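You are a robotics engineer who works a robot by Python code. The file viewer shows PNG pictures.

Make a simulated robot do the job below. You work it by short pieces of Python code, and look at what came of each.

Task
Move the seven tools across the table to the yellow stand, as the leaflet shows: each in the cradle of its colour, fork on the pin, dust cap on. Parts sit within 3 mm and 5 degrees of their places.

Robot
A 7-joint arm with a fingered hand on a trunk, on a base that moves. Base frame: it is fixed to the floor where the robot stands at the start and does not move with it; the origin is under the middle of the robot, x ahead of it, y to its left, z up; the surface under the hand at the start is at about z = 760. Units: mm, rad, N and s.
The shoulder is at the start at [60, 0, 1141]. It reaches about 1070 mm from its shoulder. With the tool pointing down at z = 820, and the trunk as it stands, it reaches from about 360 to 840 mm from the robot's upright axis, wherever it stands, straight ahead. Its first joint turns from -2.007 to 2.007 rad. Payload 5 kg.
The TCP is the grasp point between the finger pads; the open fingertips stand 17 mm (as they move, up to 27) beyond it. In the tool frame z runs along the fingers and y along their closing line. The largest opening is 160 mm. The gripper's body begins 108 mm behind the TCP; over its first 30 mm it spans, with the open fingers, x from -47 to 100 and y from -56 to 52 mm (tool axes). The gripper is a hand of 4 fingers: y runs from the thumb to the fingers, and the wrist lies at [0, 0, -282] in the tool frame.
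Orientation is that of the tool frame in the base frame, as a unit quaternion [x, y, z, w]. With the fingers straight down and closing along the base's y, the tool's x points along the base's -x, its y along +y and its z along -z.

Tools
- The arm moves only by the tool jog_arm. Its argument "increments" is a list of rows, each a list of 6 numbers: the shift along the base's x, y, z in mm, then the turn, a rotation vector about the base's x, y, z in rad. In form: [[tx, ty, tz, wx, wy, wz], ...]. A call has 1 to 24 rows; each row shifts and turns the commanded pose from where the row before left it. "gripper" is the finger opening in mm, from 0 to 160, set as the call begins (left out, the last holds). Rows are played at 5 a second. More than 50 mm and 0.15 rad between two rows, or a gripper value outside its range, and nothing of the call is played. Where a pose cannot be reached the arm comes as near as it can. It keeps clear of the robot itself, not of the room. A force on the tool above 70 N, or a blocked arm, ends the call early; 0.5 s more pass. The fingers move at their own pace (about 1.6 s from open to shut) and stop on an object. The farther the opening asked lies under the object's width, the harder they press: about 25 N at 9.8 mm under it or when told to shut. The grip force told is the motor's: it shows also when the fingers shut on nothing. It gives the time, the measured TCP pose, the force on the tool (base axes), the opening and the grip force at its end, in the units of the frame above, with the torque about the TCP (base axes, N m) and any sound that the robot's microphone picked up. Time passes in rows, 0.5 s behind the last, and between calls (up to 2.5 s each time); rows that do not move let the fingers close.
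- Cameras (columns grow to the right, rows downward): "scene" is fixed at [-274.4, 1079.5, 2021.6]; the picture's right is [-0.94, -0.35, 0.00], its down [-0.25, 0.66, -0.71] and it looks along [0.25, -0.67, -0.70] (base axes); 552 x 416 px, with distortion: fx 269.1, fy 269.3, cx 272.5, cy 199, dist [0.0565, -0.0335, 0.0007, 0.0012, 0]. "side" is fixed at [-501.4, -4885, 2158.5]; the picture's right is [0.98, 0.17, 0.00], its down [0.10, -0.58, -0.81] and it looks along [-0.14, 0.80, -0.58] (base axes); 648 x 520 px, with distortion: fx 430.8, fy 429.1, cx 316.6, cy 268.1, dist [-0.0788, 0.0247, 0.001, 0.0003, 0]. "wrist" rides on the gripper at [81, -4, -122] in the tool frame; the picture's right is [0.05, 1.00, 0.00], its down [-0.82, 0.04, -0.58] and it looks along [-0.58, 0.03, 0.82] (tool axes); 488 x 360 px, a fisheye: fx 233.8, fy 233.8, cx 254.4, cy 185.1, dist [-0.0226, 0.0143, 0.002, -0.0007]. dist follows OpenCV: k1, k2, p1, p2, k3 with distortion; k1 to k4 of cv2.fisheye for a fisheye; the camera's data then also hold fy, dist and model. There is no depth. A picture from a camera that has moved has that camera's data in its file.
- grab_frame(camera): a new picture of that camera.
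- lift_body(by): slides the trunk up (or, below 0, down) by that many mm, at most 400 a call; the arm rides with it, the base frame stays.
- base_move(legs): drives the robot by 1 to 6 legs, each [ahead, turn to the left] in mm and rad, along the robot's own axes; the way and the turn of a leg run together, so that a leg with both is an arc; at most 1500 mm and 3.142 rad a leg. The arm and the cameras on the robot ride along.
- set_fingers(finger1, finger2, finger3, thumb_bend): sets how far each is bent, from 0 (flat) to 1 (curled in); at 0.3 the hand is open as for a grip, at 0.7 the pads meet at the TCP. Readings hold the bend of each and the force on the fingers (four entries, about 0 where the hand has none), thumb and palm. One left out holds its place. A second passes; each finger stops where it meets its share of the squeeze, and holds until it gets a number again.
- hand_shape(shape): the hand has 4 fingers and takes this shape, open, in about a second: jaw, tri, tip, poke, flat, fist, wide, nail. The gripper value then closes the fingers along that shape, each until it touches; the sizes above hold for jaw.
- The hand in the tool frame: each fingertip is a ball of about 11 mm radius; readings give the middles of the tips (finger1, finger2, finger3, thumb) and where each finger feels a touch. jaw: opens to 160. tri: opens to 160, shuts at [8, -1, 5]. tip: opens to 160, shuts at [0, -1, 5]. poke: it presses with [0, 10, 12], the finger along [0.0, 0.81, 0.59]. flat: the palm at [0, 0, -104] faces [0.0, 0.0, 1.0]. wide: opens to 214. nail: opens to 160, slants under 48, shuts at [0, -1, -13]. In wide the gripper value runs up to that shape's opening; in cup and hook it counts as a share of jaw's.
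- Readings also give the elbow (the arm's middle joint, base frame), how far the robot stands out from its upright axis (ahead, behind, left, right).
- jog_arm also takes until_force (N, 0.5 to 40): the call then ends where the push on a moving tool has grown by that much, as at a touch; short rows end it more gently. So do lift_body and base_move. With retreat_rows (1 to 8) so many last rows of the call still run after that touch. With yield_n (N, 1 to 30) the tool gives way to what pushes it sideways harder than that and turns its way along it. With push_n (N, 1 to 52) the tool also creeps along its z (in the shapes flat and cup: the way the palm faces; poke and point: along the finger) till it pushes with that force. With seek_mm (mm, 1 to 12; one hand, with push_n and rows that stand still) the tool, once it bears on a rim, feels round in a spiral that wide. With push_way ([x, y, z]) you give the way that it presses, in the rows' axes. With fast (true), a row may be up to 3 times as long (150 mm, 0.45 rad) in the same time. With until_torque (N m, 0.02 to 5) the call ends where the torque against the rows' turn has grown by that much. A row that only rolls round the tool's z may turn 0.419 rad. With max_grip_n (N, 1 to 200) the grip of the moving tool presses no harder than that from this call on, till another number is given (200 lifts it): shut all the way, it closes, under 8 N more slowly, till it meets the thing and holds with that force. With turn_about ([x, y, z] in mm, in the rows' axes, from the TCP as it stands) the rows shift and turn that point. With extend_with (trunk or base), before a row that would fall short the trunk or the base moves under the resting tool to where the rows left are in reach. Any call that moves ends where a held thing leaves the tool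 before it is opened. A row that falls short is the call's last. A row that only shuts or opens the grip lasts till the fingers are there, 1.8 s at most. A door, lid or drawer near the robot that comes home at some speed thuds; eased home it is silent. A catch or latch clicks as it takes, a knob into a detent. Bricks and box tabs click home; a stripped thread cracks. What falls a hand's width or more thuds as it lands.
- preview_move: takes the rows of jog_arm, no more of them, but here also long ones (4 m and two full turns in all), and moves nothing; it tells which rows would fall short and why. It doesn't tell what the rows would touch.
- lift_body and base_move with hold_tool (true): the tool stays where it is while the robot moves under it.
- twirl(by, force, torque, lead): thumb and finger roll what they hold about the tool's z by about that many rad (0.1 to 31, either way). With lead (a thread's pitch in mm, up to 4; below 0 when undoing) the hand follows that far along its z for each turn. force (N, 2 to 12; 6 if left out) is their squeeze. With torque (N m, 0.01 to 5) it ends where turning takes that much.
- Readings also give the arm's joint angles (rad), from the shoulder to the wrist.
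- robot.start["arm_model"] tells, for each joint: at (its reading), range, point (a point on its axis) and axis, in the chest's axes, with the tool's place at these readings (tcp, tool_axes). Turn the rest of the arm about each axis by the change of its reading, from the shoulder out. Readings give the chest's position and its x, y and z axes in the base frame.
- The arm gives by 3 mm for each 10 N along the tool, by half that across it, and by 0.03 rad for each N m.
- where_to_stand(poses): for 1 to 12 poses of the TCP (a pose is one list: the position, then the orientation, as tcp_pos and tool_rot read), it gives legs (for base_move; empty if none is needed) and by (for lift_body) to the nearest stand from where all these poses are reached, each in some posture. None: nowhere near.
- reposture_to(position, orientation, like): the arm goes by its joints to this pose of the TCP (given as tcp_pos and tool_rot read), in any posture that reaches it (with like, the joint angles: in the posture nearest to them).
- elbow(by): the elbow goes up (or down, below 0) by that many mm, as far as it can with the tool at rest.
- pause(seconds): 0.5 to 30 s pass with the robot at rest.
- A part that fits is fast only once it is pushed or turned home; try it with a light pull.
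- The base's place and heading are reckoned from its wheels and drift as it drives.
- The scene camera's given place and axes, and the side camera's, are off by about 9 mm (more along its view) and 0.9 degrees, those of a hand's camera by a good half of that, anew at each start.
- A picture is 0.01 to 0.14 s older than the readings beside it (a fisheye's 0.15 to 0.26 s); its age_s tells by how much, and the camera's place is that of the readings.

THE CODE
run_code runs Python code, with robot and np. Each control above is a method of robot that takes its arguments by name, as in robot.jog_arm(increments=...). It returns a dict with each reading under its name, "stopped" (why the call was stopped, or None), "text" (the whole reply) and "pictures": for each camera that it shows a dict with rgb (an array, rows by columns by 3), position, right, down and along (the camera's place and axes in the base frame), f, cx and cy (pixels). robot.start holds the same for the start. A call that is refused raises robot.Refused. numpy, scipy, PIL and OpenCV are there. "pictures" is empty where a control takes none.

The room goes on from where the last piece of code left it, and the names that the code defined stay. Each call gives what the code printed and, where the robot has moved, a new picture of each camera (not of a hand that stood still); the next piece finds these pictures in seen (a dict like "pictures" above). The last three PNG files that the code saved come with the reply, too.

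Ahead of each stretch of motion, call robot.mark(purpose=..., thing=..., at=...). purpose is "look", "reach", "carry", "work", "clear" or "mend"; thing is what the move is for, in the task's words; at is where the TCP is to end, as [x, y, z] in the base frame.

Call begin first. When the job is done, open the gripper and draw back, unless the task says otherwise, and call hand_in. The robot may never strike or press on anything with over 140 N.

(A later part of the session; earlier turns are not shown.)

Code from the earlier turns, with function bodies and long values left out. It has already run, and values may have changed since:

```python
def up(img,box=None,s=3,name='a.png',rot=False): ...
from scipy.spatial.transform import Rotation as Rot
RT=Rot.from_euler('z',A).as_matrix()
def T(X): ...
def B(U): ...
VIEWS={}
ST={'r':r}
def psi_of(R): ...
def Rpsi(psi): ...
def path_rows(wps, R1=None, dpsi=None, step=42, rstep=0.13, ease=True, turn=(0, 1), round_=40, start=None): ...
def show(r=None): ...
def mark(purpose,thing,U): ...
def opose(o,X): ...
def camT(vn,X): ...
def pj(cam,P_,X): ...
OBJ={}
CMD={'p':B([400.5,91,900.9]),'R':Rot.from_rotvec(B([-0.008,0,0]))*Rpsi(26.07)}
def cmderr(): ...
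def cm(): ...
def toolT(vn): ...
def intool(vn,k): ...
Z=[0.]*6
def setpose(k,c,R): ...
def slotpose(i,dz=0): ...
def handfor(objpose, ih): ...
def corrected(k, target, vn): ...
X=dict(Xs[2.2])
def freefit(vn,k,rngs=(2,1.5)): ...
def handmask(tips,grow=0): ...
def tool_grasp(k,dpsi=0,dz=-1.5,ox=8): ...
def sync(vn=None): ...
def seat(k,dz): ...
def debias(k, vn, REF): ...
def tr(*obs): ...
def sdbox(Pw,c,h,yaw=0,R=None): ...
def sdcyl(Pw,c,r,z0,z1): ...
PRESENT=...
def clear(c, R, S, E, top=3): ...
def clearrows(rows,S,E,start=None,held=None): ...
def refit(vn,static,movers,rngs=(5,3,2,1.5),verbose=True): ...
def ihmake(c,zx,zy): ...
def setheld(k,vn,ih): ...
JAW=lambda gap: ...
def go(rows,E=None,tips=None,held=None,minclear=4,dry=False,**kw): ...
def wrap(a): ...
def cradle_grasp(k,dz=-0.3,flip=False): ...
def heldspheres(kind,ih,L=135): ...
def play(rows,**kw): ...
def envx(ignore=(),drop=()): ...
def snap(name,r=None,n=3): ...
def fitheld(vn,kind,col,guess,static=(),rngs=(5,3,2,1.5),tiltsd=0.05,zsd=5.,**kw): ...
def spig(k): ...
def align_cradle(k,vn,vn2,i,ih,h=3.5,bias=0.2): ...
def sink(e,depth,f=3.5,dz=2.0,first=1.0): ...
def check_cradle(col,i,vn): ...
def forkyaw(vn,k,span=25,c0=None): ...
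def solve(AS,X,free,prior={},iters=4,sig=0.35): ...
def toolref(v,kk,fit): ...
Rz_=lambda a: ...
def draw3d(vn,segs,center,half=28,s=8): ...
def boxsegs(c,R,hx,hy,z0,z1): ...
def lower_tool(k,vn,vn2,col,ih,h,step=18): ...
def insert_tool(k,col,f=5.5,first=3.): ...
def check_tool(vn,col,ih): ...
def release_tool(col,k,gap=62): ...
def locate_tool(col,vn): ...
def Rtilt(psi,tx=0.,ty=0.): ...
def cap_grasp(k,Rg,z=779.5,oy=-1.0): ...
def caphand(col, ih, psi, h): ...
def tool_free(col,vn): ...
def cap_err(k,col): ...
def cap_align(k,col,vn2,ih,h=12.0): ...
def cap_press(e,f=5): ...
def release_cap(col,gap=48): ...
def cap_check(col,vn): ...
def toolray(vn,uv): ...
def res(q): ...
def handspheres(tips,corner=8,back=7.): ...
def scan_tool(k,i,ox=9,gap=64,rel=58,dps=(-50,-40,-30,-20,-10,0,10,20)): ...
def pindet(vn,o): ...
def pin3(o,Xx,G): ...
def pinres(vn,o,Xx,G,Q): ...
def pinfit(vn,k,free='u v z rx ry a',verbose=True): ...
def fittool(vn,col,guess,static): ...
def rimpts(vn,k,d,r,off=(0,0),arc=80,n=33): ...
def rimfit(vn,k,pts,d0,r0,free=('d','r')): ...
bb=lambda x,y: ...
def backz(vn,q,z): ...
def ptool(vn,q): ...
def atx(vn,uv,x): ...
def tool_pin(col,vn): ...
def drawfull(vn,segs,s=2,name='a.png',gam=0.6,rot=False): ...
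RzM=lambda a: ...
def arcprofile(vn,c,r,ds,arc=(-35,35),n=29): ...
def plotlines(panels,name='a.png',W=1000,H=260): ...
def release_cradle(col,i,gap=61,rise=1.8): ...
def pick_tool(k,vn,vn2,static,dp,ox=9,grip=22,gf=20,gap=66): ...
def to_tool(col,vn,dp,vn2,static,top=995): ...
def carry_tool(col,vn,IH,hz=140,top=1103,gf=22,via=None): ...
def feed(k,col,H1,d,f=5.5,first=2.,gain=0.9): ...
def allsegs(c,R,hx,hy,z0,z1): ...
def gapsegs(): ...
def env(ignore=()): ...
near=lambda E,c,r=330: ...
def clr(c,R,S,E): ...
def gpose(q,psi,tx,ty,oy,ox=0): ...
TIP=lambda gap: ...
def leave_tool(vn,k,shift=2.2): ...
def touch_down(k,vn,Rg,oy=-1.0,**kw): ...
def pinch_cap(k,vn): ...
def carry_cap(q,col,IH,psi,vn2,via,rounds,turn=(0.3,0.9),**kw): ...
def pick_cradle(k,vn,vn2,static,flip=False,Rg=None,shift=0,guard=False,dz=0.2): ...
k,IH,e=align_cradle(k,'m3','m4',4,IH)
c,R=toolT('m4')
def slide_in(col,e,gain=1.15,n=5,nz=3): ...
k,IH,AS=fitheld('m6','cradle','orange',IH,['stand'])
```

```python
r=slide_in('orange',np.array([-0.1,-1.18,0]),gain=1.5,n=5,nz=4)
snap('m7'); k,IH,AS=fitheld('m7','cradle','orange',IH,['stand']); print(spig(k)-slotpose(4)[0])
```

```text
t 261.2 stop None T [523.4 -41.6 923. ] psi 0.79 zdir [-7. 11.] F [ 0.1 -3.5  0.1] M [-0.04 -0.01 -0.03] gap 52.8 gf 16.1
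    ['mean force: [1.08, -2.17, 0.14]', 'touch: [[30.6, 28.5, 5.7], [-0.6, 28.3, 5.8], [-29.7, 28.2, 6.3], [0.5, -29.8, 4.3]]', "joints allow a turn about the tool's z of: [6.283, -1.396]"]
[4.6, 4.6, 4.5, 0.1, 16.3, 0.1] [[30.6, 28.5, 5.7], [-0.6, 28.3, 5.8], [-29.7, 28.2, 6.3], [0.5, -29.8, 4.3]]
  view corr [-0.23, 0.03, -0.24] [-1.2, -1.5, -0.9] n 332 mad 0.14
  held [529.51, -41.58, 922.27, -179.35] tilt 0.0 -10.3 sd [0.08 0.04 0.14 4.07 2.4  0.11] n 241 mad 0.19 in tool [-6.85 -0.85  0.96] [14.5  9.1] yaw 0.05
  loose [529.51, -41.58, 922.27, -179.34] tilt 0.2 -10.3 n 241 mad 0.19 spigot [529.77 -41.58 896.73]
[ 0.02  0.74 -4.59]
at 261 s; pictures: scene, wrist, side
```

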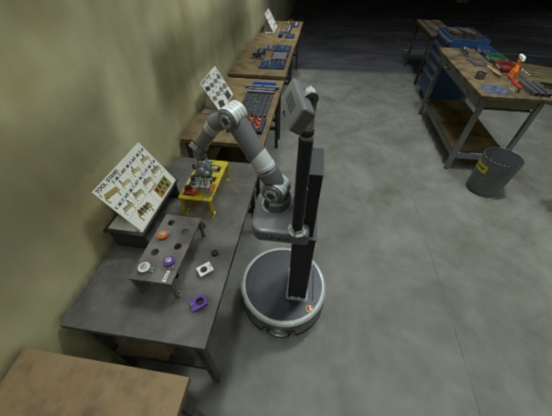

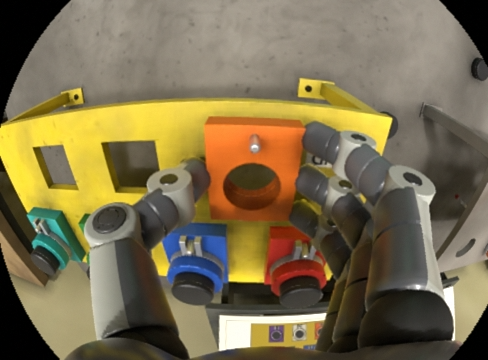

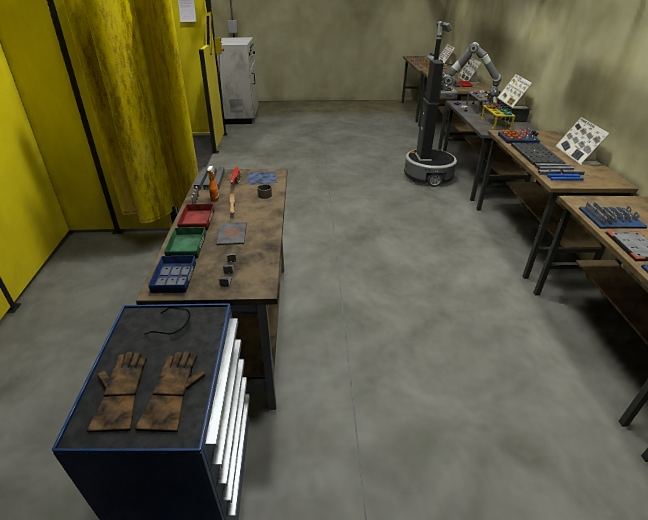

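```python
release_cradle('orange',4,gap=65,rise=0.0)
snap('m8'); AS=check_cradle('orange',4,'m8')
scan_tool('t_orange',4,gap=66,rel=62)
```

```text
t 262.6 stop None T [523.8 -40.6 922.7] psi 0.79 zdir [-5. 15.] F [ 0.5  0.1 -0.1] M [ 0.02 -0.01  0.  ] gap 64.3 gf 0.1
    ['mean force: [0.07, -0.8, 0.03]', "joints allow a turn about the tool's z of: [6.283, -1.396]"]
None [0.0, 0.0, 0.0, 0.0, 0.0, 0.1]
  seated? [-0.23  0.6  -0.09] tilt 2.0 -0.7 yaw -0.02 n 289 mad 0.21
  flat fit [-0.28  0.6   0.  ] yaw -0.04 mad 0.21
-50 1 [(72.1, 't_purple', 'f1')] [(8.8, 's_blue', 'f3')]
-40 11 [(68.9, 't_purple', 'f1')] [(7.1, 's_red', 'f3')]
-30 21 [(68.8, 't_purple', 'f1')] [(2.4, 's_red', 'f3')]
-20 31 [(71.2, 'rim', 'thumb')] [(2.3, 's_red', 'f3')]
-10 41 [(65.9, 'rim', 'thumb')] [(-1.7, 'st_red', 'f3')]
0 51 [(61.6, 'rim', 'thumb')] [(1.9, 'st_red', 'f3')]
10 61 [(58.5, 'leaflet', 'thumb')] [(9.1, 'st_red', 'f3')]
20 71 [(56.6, 'leaflet', 'thumb')] [(16.3, 'st_blue', 'thumb')]
at 263 s; pictures: scene, wrist, side
```

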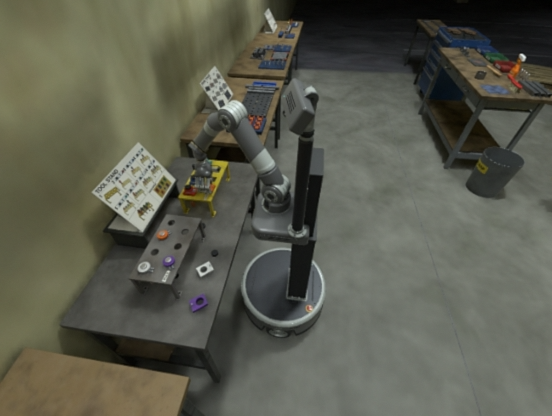

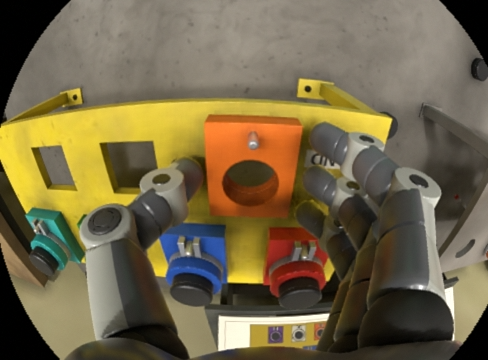

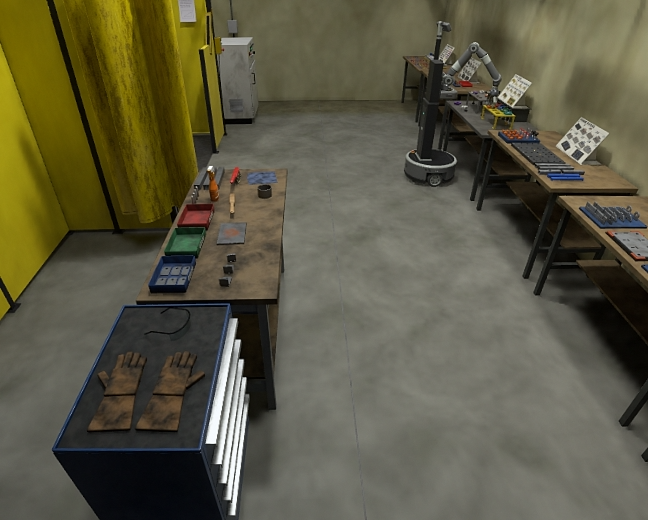

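```python
GRIP=[[30,30,6.5],[0,34.5,7],[-30,19,3.5],[0,-31,3.2]]
def scan_place(col,i,dps):
    E2={a:b for a,b in env(['s_'+col]).items() if a!='stand'}; c=slotpose(i,X['cT']+18.3)[0]
    for dp in dps:
        R=Rtilt(dp+0.6,-0.025); Rm=RT.T@R.as_matrix(); g=c-Rm[:,0]*9.8-Rm[:,1]*3
        print(dp,clear(g,R,handspheres(GRIP),E2,1),clear(g,R,handspheres(JAW(62)),E2,1))
scan_place('orange',4,range(-60,31,5))
```

```text
-60 [(11.5, 'st_blue', 'f3')] [(2.6, 's_blue', 'f3')]
-55 [(11.1, 's_blue', 'f3')] [(4.4, 's_blue', 'f3')]
-50 [(9.7, 's_blue', 'f3')] [(7.3, 's_blue', 'f3')]
-45 [(8.7, 's_blue', 'f3')] [(10.9, 's_blue', 'f3')]
-40 [(8.6, 's_blue', 'f3')] [(8.5, 's_red', 'f3')]
-35 [(9.4, 's_blue', 'f3')] [(5.2, 's_red', 'f3')]
-30 [(10.9, 's_blue', 'f3')] [(2.8, 's_red', 'f3')]
-25 [(13.1, 's_blue', 'f3')] [(1.9, 's_red', 'f3')]
-20 [(13.4, 's_red', 'f3')] [(2.2, 's_red', 'f3')]
-15 [(11.4, 's_red', 'f3')] [(1.8, 'st_red', 'f3')]
-10 [(9.8, 's_red', 'f3')] [(-0.1, 'st_red', 'f3')]
-5 [(9.0, 's_red', 'f3')] [(-0.5, 'st_red', 'f3')]
0 [(9.1, 's_red', 'f3')] [(1.5, 'st_red', 'f3')]
5 [(10.1, 's_red', 'f3')] [(4.7, 'st_red', 'f3')]
10 [(11.3, 'st_red', 'f3')] [(8.3, 'st_red', 'f3')]
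15 [(11.3, 'st_red', 'f3')] [(12.1, 'st_red', 'f3')]
20 [(11.7, 'st_red', 'f3')] [(13.6, 'st_blue', 'thumb')]
25 [(13.1, 'st_red', 'f3')] [(10.3, 'st_blue', 'thumb')]
30 [(15.1, 'st_red', 'f3')] [(7.6, 'st_blue', 'thumb')]
at 263 s; pictures: none, as the robot has not moved
```

```python
dp=-43
AS=to_tool('orange','m8',dp,'n1',['t_white','t_purple'])
```

```text
(23.4, 't_orange', 'f2', 10)
plan 16 rows; every row is in reach ; clear (99,)
t 266.5 stop None T [631.6 357.6 972.1] psi 7.95 zdir [-2.  0.] F [-0.2 -0.6  0.6] M [ 0.01  0.02 -0.01] gap 64.3 gf 0.0
    ['mean force: [-0.02, -0.04, -0.11]', "joints allow a turn about the tool's z of: [6.283, -1.571]"]
   meas-cmd [ 1.84 -0.88 -0.41] [ 0.1  2.  -1. ]
  view corr [-0.13, -0.24, 1.7] [-0.5, -1.6, 2.2] n 367 mad 0.32
   t_orange [621.78, 356.08, -129.28] moved [ 0.89 -0.62] n 145 in tool [ 8.67  0.08 36.68]
at 267 s; pictures: scene, wrist, side
```

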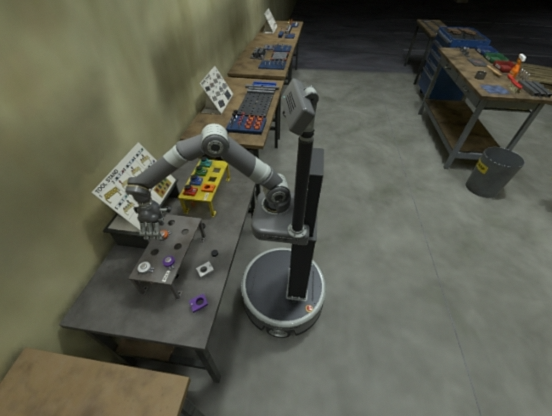

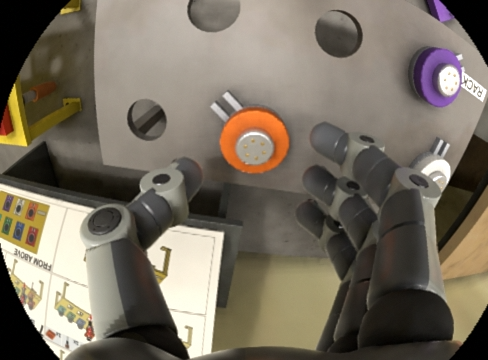

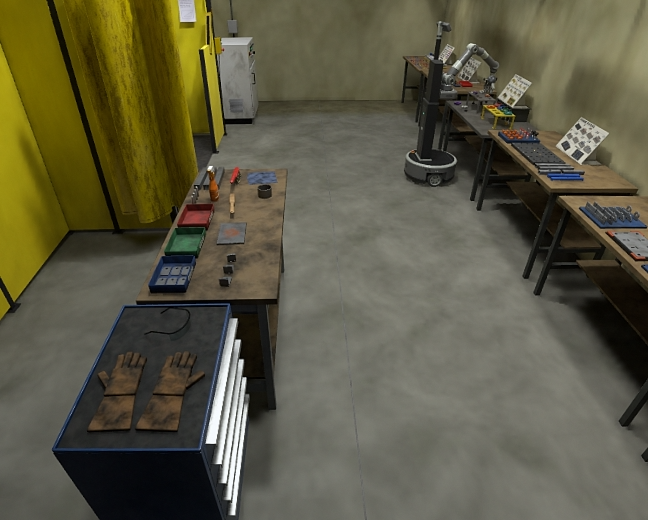

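```python
def pick_tool(k,vn,vn2,static,dp,ox=9,grip=22,gf=20,gap=None):
    sync(vn); g,psi=tool_grasp(k,dp,-0.3,ox)
    rows=path_rows([g+[0,0,18],g],Rpsi(psi),start=cm(),step=12,turn=(0,0.5),round_=6)
    r=play(rows+[Z],**({'gripper':gap} if gap else {}));show();cmderr()
    if r['stopped']: raise RuntimeError('stopped')
    snap(vn2); old=opose(OBJ[k],X)[0]; refit(vn2,static,[k],rngs=(3,2,1.5)); ih=intool(vn2,k)
    if np.linalg.norm(opose(OBJ[k],X)[0]-old)>3 or abs(ih[0][1])>3 or abs(ih[0][2])>3 or abs(ih[0][0]-ox)>3: raise RuntimeError('not where expected')
    r=play([Z],gripper=grip,max_grip_n=gf);show();print(r['fingertips'],r['finger forces'])
    v=vn2+'g'; snap(v); kk,fit,AS=fittool(v,OBJ[k]['col'],ih,static)
    PRESENT.discard(k); return kk,fit,AS
k,IH,AS=pick_tool('t_orange','n1','n2',['t_white','t_purple'],dp)
up(VIEWS['n2g']['rgb'],(170,80,340,240),5,'z.png',True)
```

```text
t 267.9 stop None T [630.9 357.2 937.4] psi 7.50 zdir [-0. -2.] F [-0.9  0.2 -0.5] M [0.02 0.03 0.  ] gap 64.3 gf 0.1
    ["joints allow a turn about the tool's z of: [6.283, -1.745]"]
   meas-cmd [ 0.25 -0.59  0.69] [-2.   0.1 -3.9]
  view corr [-1.83, -2.01, 1.89] [-3.5, -1.3, 2.3] n 334 mad 0.29
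   t_orange [621.94, 355.85, -129.3] moved [ 0.16 -0.23] n 163 in tool [8.17 0.7  1.07]
t 269.0 stop None T [630.8 357.  937.4] psi 7.50 zdir [0. 0.] F [-0.  -0.5  0.6] M [ 0.06 -0.05 -0.02] gap 39.1 gf 14.1
    ['mean force: [-0.01, -0.15, 0.0]', 'touch: [[25.4, 22.1, 6.7], [1.9, 26.0, 7.4], -, [1.0, -23.3, 3.9]]', "joints allow a turn about the tool's z of: [6.283, -1.745]"]
[[30.6, 29.7, 6.0], [-0.3, 33.0, 6.3], [-29.2, 24.6, 4.4], [-0.3, -32.2, 4.7]] [3.8, 7.6, 0.0, 0.0, 12.1, 0.0]
  view corr [-1.58, -1.66, -0.52] [0.3, -0.1, 1.2] n 173 mad 0.29
  held [621.81, 357.52, 935.28, -129.38] tilt 1.5 -5.6 sd [0.13 0.06 0.22 5.7  4.7  1.5 ] n 110 mad 0.27 in tool [8.21 1.84 0.29] [7.6 2.8] yaw -43.05
  pinfit [621.4  357.62 936.06] a -128.99 tilt -13.3 5.5 sd [0.14 0.06 0.21 0.01 0.   0.18] n 92 mad 0.15 pins 6 rms 0.05 in tool [ 8.59  1.99 -0.49] [-5.3 15.9] yaw -43.44
at 269 s; pictures: scene, wrist, side, z.png
```

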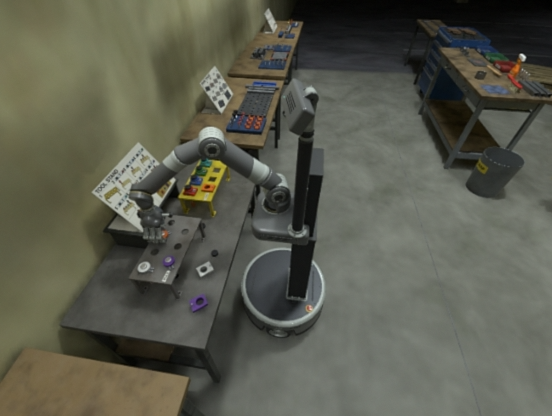

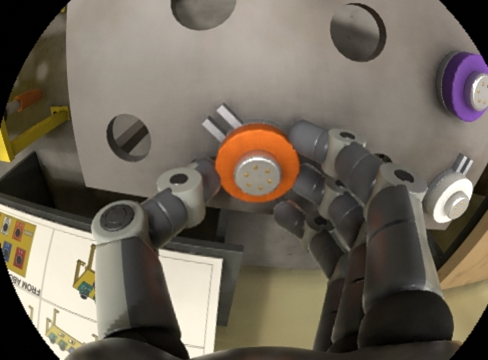

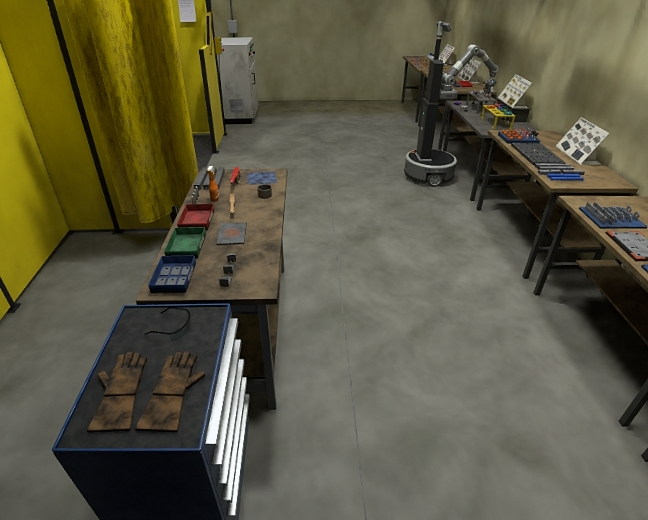

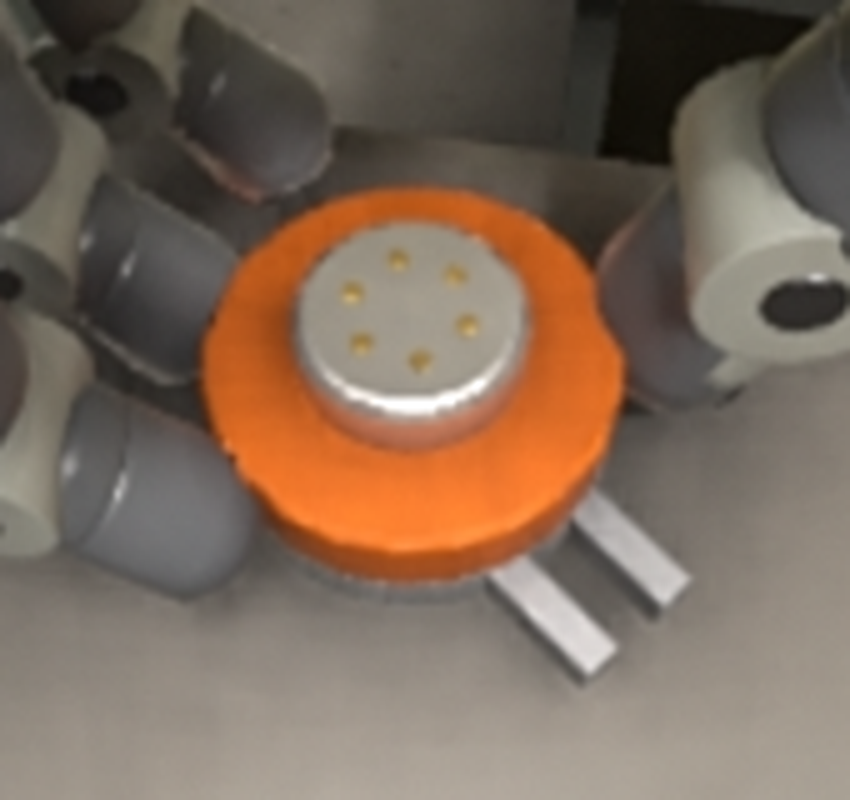

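```python
def vline(vn,c,zs): return pj(camT(vn,X),np.array([[c[0],c[1],z] for z in zs]),X)
print(vline('m3',(621.5,356.3),[761,780,790,800,810,820,850]))
up(VIEWS['m3']['rgb'],(420,150,488,260),9,'a.png',True)
print(vline('j2',(621.5,356.3),[780,800,820,850]),vline('j2',(618.8,544.5),[780,800,820,850]),vline('j1',(618.8,544.5),[780,790,800,820,850]),vline('j2',(524.2,496.5),[780,790,800,820,850]))
a=VIEWS['j2']['rgb']; a=(255*(a/255.)**0.55).astype(np.uint8); up(a,(0,100,220,360),4,'b.png',True)
```

```text
[[443.19 180.32]
 [448.26 185.71]
 [451.   188.66]
 [453.77 191.69]
 [456.57 194.8 ]
 [459.42 198.  ]
 [468.17 208.11]]
[[147.19 278.04]
 [142.53 292.56]
 [137.8  308.02]
 [130.73 332.84]] [[ 36.49 136.32]
 [ 20.61 147.68]
 [  3.41 160.94]
 [-24.67 184.93]] [[113.87 100.06]
 [109.91 102.26]
 [105.77 104.6 ]
 [ 96.85 109.78]
 [ 81.75 119.03]] [[ 26.71 202.73]
 [ 21.68 208.34]
 [ 16.58 214.17]
 [  6.15 226.57]
 [ -9.88 247.  ]]
at 269 s; pictures: a.png, b.png
```

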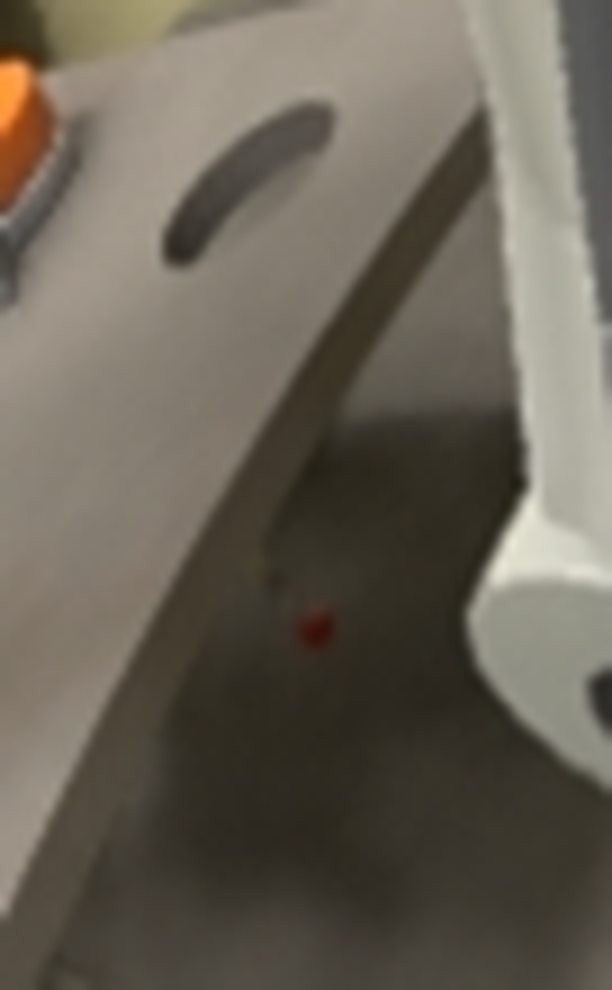

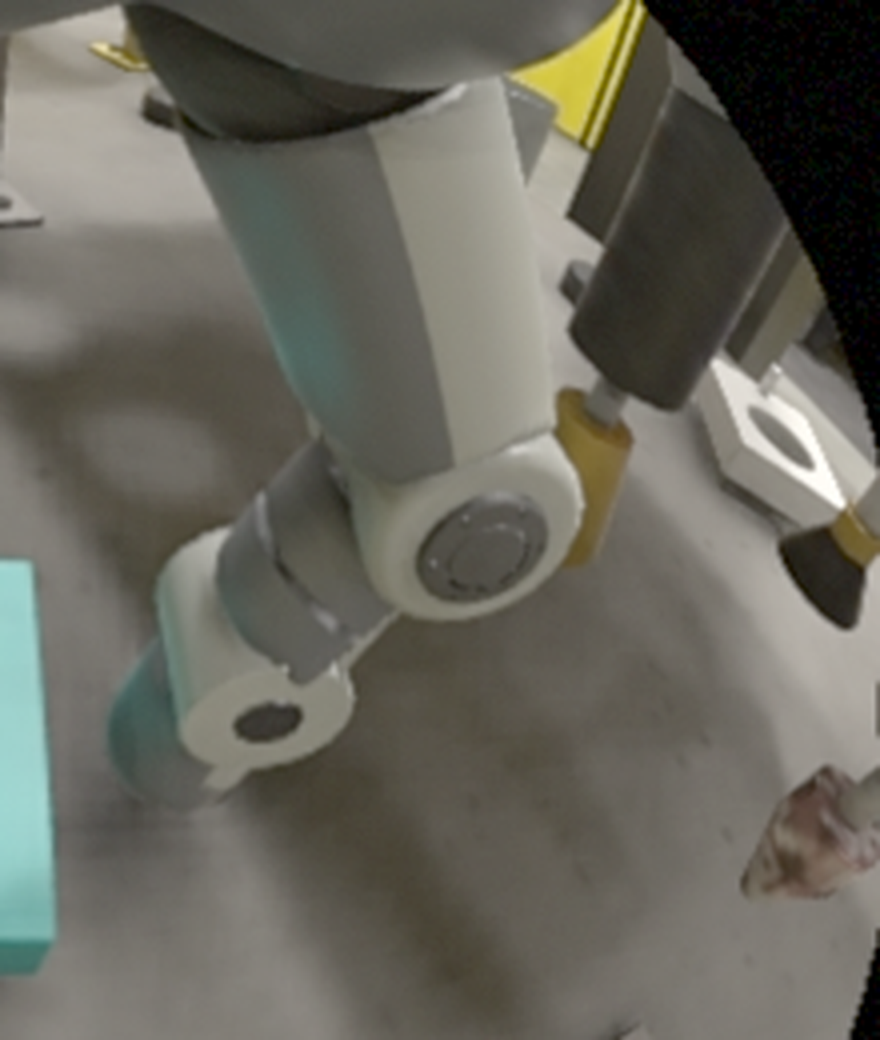

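```python
def carry_tool(col,vn,IH,L=140,gf=22,via=None):
    sync(vn); g=T(CMD['p']); hz=L-3; top=968+L
    hp,hR=handfor(seat('s_'+col,20+hz),IH); print(hp,psi_of(hR))
    zs=np.array([6.,15.,27.,38.,42.]); zs[2:]+=(L-12-128)/3 if L>140 else 0
    up_=[[0,0,float(z),0,0,0] for z in zs]
    st=(CMD['p']+[0,0,zs.sum()],CMD['R']); g=T(st[0])
    rows=up_+path_rows([[g[0],g[1],top]]+(via or [])+[[hp[0],hp[1],top],hp],hR,start=st,turn=(0.1,0.85),round_=[20]+[80]*len(via or [])+[18],step=49)+[Z,Z]
    E=env(); cl=clearrows(rows[5:],handspheres(ST['r']['fingertips']),E,start=st,held=heldspheres('tool',IH,L)); print('clear after the lift',cl,len(rows)); assert cl[0]>6
    mark('carry',col+' tool',hp-[0,0,hz])
    r=go(rows[:24] if len(rows)==25 else rows,max_grip_n=gf); print(r['fingertips'],r['finger forces']); return r
r=carry_tool('orange','n2g',IH,L=146)
snap('n3'); k,ih,AS=fittool('n3','orange',IH,['stand']); c,R=opose(OBJ[k],X); print(c-seat('s_orange',20)[0], wrap(X[k+'.a']-X['s_orange.a']))
up(VIEWS['n3']['rgb'],(210,55,300,145),10,'b.png',True)
```

```text
[ 534.42  -49.01 1079.55] -42.88833589875552
clear after the lift (13.9, 'rack', 'held', 0) 19
plan 19 rows; every row is in reach ; clear (99,)
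t 272.9 stop None T [ 534.6  -47.3 1079. ] psi -42.97 zdir [15.  8.] F [ 0.2 -0.5 -3.4] M [-0.02 -0.02  0.  ] gap 38.1 gf 22.0
    ['mean force: [0.24, -0.07, -3.67]', 'touch: [[25.9, 22.1, 6.1], [2.2, 26.8, 7.4], -, [1.3, -21.8, 4.3]]', "joints allow a turn about the tool's z of: [6.283, -1.396]"]
   meas-cmd [ 0.17  1.68 -0.55] [-0.2 -0.5 -1.4]
[[30.6, 29.7, 6.0], [-0.4, 34.6, 7.0], [-29.7, 18.3, 3.4], [-0.5, -31.7, 3.8]] [8.2, 11.4, 0.0, 0.0, 19.5, 0.0]
  view corr [-0.11, -0.51, -0.38] [-1.8, -0.2, 5.5] n 180 mad 0.10
  held [530.36, -38.26, 1078.73, -179.09] tilt 2.2 0.5 sd [0.12 0.09 0.22 5.1  5.67 1.5 ] n 106 mad 0.25 in tool [ 8.19  3.05 -0.25] [-7.9 14.5] yaw -43.46
  pinfit [ 530.12  -38.11 1079.24] a -178.17 tilt 3.1 10.1 sd [0.12 0.09 0.22 0.   0.   0.17] n 89 mad 0.21 pins 6 rms 0.09 in tool [ 8.47  3.01 -0.76] [-15.5  20.3] yaw -44.38
[  0.65   3.6  142.21] 1.272390634531348
at 273 s; pictures: scene, wrist, side, b.png
```

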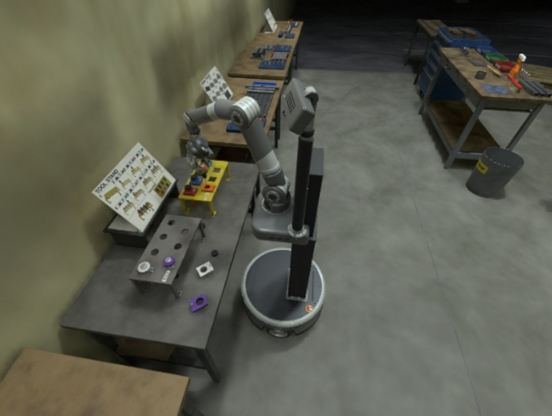

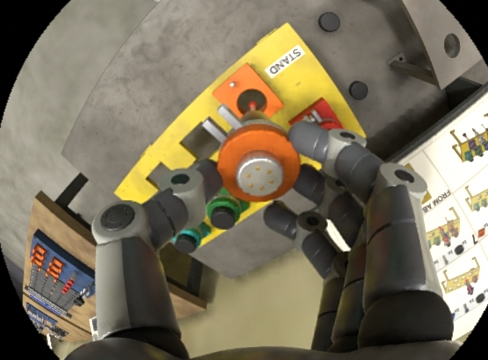

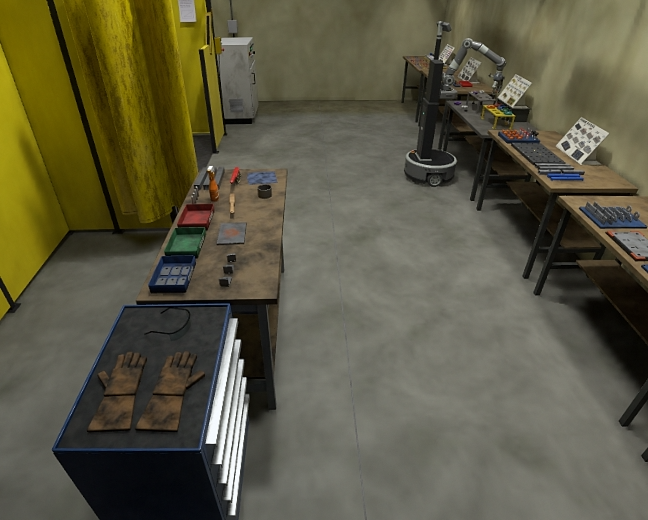

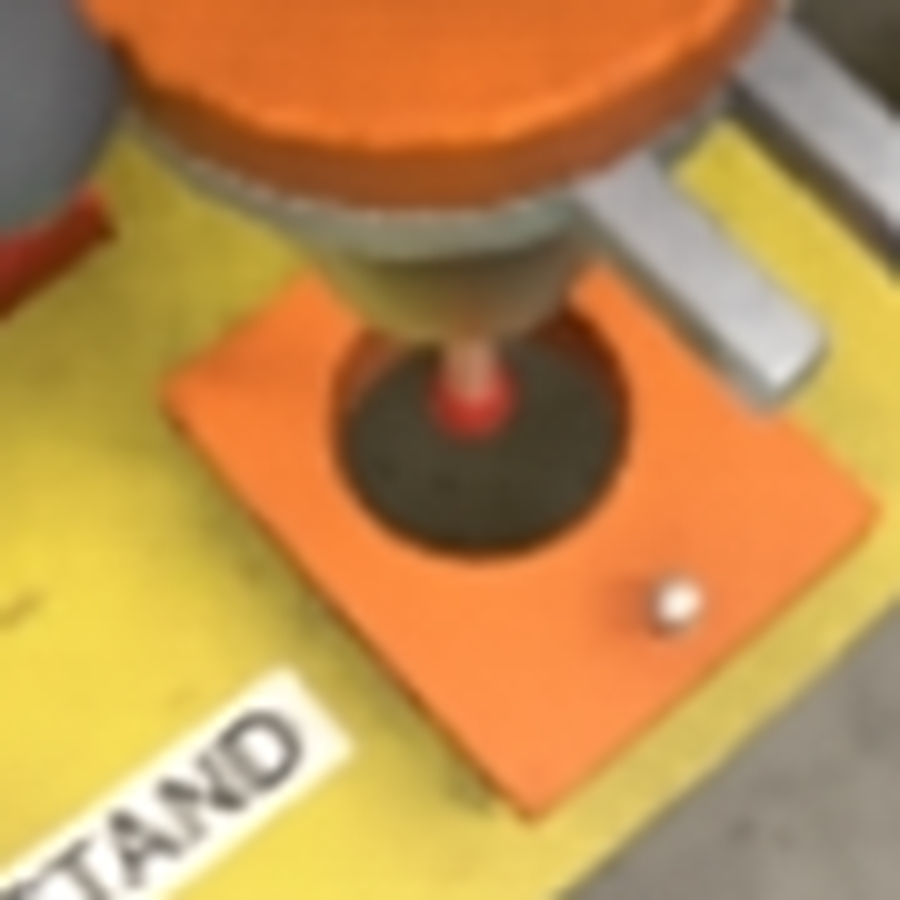

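```python
bot=[bb(*q) for q in[(315,268),(350,308),(400,335),(450,343),(520,328),(562,292)]]
f_,_=rimfit('n3',k,bot,75,13,('d','r','y')); print(f_)
hh=max(f_['d']-20+8,50) if f_['r']>15 else 52
print('h',hh)
k,ih,AS=lower_tool(k,'n3','n4','orange',ih,hh,step=18)
up(VIEWS['n4']['rgb'],(195,80,320,215),8,'z.png',True)
```

```text
{'d': np.float64(76.87), 'r': np.float64(13.29), 'y': np.float64(-0.69)}
h 52
t 274.8 stop None T [533.5 -52.5 988.6] psi -43.81 zdir [26.  2.] F [ 0.5 -0.3 -3.2] M [-0.03 -0.03 -0.03] gap 38.1 gf 22.0
    ['mean force: [-0.18, -0.03, -3.49]', 'touch: [[25.3, 21.8, 6.0], [1.9, 26.9, 7.4], -, [1.5, -22.0, 4.3]]', "joints allow a turn about the tool's z of: [6.283, -1.571]"]
[8.2, 11.6, 0.0, 0.1, 19.3, 0.1]
  view corr [-0.52, -0.14, -0.41] [-0.9, 0.8, 0.6] n 110 mad 0.10
  held [529.94, -43.8, 989.19, -179.49] tilt -18.8 4.7 sd [0.12 0.09 0.22 5.03 5.71 1.5 ] n 106 mad 0.24 in tool [ 8.27  2.95 -0.49] [-7.5 34.5] yaw -44.35
  pinfit [529.8  -43.72 989.47] a -179.89 tilt -12.7 4.1 sd [0.12 0.09 0.21 0.   0.   0.17] n 91 mad 0.16 pins 6 rms 0.09 in tool [ 8.42  2.92 -0.78] [-11.3  29.7] yaw -43.95
  error top [ 0.33 -2.01 52.45] at -60 [ 0.08 -2.77] yaw -0.45
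at 275 s; pictures: scene, wrist, side, z.png
```

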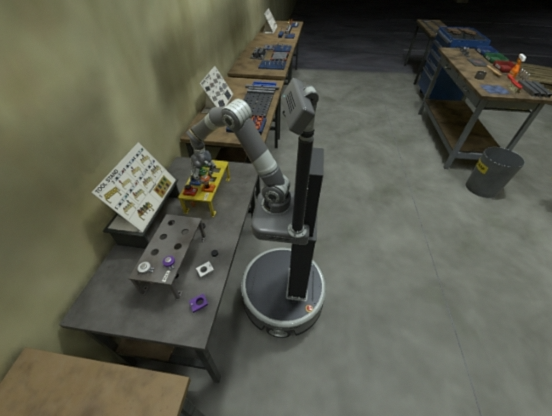

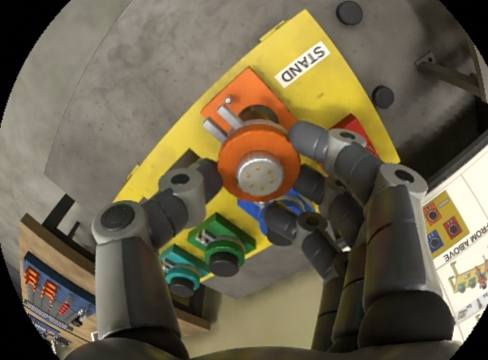

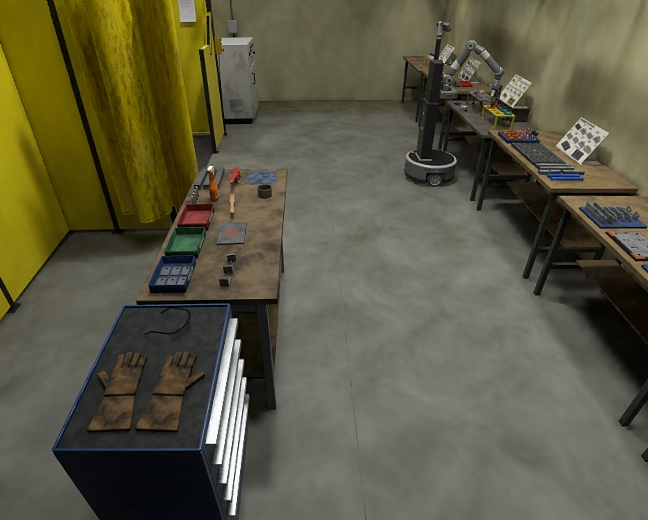

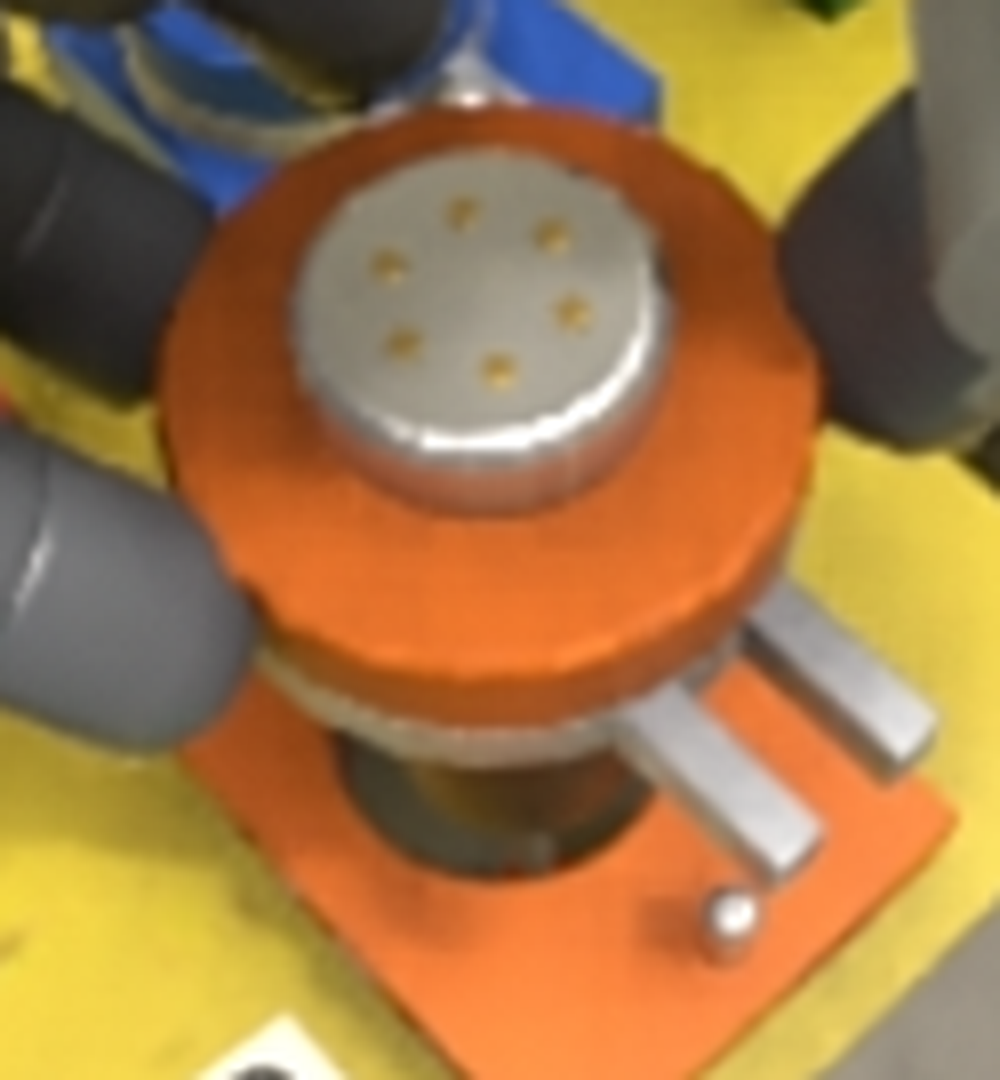

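```python
r=insert_tool(k,'orange')
k,ih,e=check_tool('n5','orange',ih)
```

```text
t 277.6 stop None T [534.4 -50.7 936.8] psi -44.03 zdir [27.  4.] F [ 0.3  0.  -0.8] M [ 0.07 -0.02 -0.03] gap 38.1 gf 21.9
    ['touch: [[25.8, 22.0, 6.1], [1.7, 27.0, 7.2], -, [2.2, -21.8, 4.6]]', "joints allow a turn about the tool's z of: [6.283, -2.094]"]
[8.1, 12.5, 0.0, 0.1, 19.7, 0.0]
  view corr [0.61, -0.86, 0.67] [-0.4, 0.4, -1.0] n 84 mad 0.16
  held [530.05, -41.74, 936.4, -180.0] tilt -23.3 -2.7 sd [0.13 0.09 0.23 5.47 6.51 1.5 ] n 105 mad 0.30 in tool [ 8.14  2.84 -0.11] [ 1.1 35.1] yaw -43.93
  pinfit [529.92 -41.65 936.76] a -180.05 tilt -17.0 1.1 sd [0.12 0.1  0.21 0.   0.01 0.19] n 90 mad 0.14 pins 6 rms 0.05 in tool [ 8.3   2.82 -0.48] [-6.  33.3] yaw -43.87
  error [ 0.45  0.06 -0.27] yaw -0.61
at 278 s; pictures: scene, wrist, side, z.png
```

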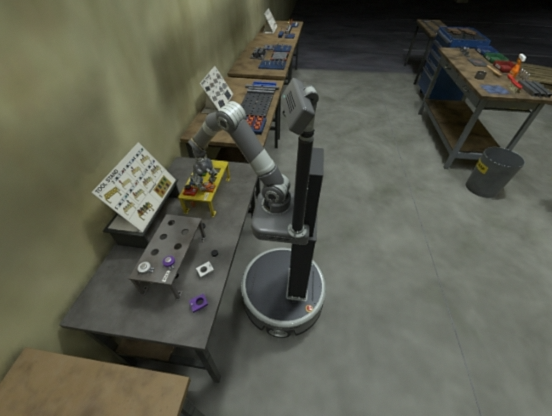

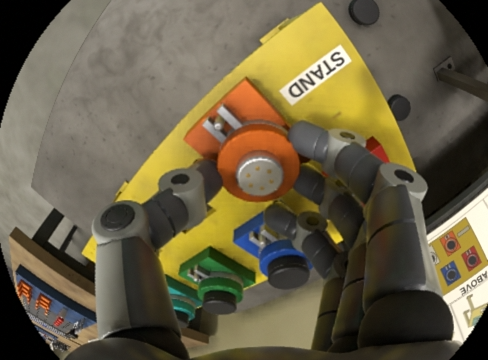

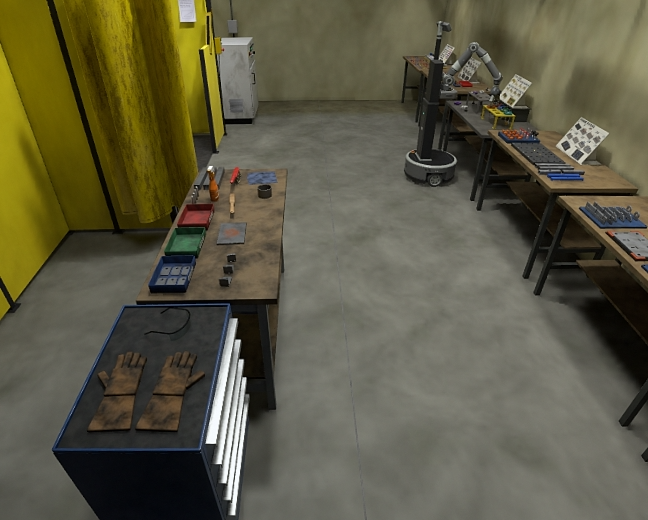

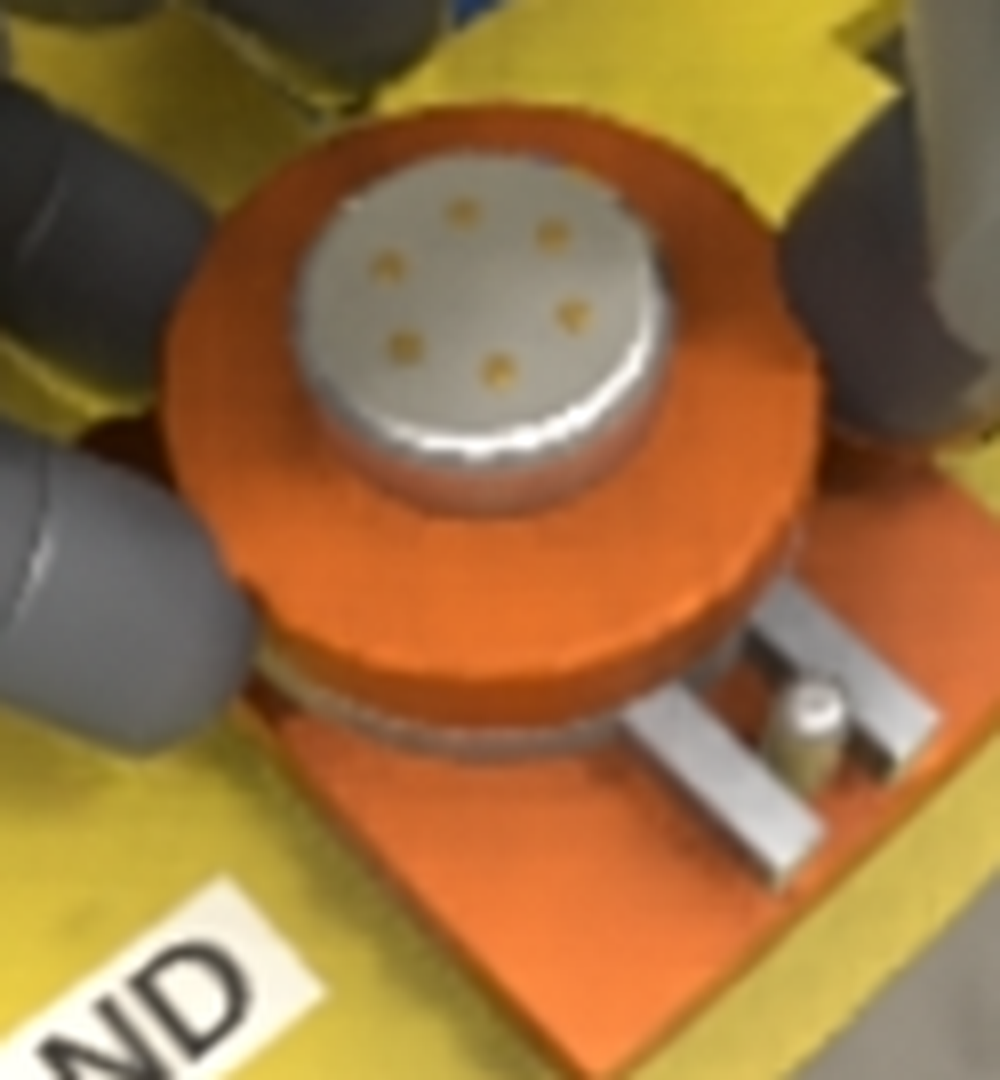

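```python
release_tool('orange',k,gap=62); tool_pin('orange','n6')
keys=['rack','stand','rl1','rl2','sl1','sl2','s_red','st_red','s_orange','st_orange']
E={k_:env()[k_] for k_ in keys}
S=handspheres(JAW(46)); psis=list(range(-100,-190,-10)); print('     ',psis)
for z in range(960,775,-15):
    row=[]
    for psi in psis:
        R=Rtilt(psi,0.0); b=max((clr(np.array([528,v,z]),R,S,E),v) for v in range(122,150,3)); row.append('%3.0f/%d'%b)
    print(z,' '.join(row))
```

```text
t 279.0 stop None T [534.8 -50.7 936.2] psi -43.92 zdir [24.  3.] F [ 1.   0.2 -0.4] M [-0.02 -0.03  0.02] gap 61.2 gf 0.2
    ['mean force: [0.26, 0.39, 0.49]', "joints allow a turn about the tool's z of: [6.283, -2.094]"]
None
  pinfit [530.05 -42.02 935.79] a -180.08 tilt 0 0 sd [0.09 0.08 0.17 0.1 ] n 129 mad 0.25 pins 6 rms 0.11 in tool [ 7.75  2.81 -1.16] [-16.8  17.3] yaw -43.80
  seated tool [ 0.58 -0.31 -1.24] yaw -0.64
      [-100, -110, -120, -130, -140, -150, -160, -170, -180]
960  53/131  54/137  52/137  50/134  48/131  47/128  48/128  49/125  49/122
945  44/134  45/140  42/140  40/137  38/134  36/131  37/131  38/128  39/125
930  37/137  38/143  35/143  33/140  30/137  28/134  28/134  29/131  31/128
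915  33/140  34/146  30/143  25/143  23/140  21/137  19/134  19/134  22/131
900  33/140  32/146  25/146  19/143  16/143  14/140  12/137  12/134  14/134
885  33/143  30/146  21/146  16/143  10/143   8/140   7/137   6/134   7/134
870  33/143  27/146  19/143  12/143   8/140   4/137   2/134   2/131   3/131
855  32/143  26/146  17/143   9/143   5/140   1/137  -1/134  -1/131  -0/128
840  30/143  26/146  16/146  11/143   4/140  -0/140  -0/137  -1/134   0/131
825  15/149  15/149  15/146  11/143   6/140   2/137   3/137   2/134   4/134
810   0/149   0/149   0/149   0/149   0/131   3/137   3/134   8/137   7/137
795  -6/149  -6/149  -6/146  -5/122  -2/128   3/134   5/134   8/137   9/140
780 -10/149 -10/149 -10/149  -5/122  -2/128   5/131   8/131   8/137  10/140
at 279 s; pictures: scene, wrist, side
```

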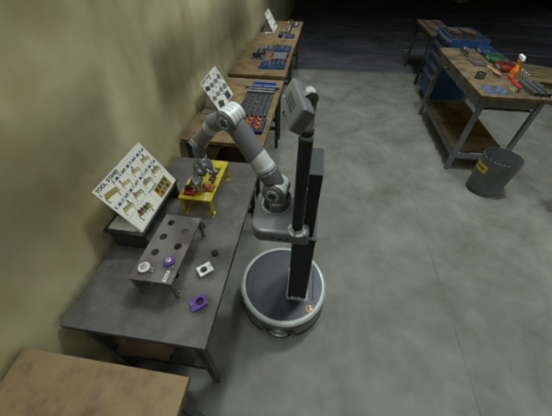

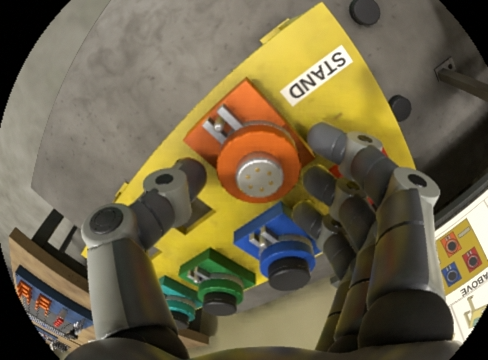

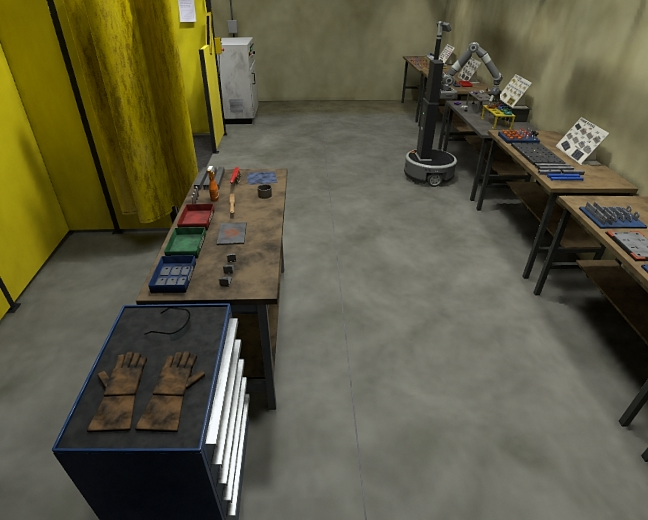

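```python
for vn,gap,ob in[('g6',63.5,'st_blue'),('g5',54.4,'st_blue'),('j8',60,'st_green'),('j7',54.4,'st_green')]:
    c,R=toolT(vn); print(vn,np.round(c,1),[clear(c,Rot.from_matrix(RT@R),handspheres(JAW(gap),back=b),{ob:env()[ob]},1)[0] for b in(0,7)])
```

```text
g6 [ 624.8 -183.   921. ] [(5.3, 'st_blue', 'f2'), (-1.5, 'st_blue', 'f2')]
g5 [ 623.7 -182.6  920.1] [(7.7, 'st_blue', 'f2'), (0.7, 'st_blue', 'f2')]
j8 [ 621.6 -275.1  920.4] [(4.4, 'st_green', 'f2'), (-2.4, 'st_green', 'f2')]
j7 [ 623.7 -275.2  920. ] [(6.2, 'st_green', 'f2'), (-0.5, 'st_green', 'f2')]
at 279 s; pictures: none, as the robot has not moved
```

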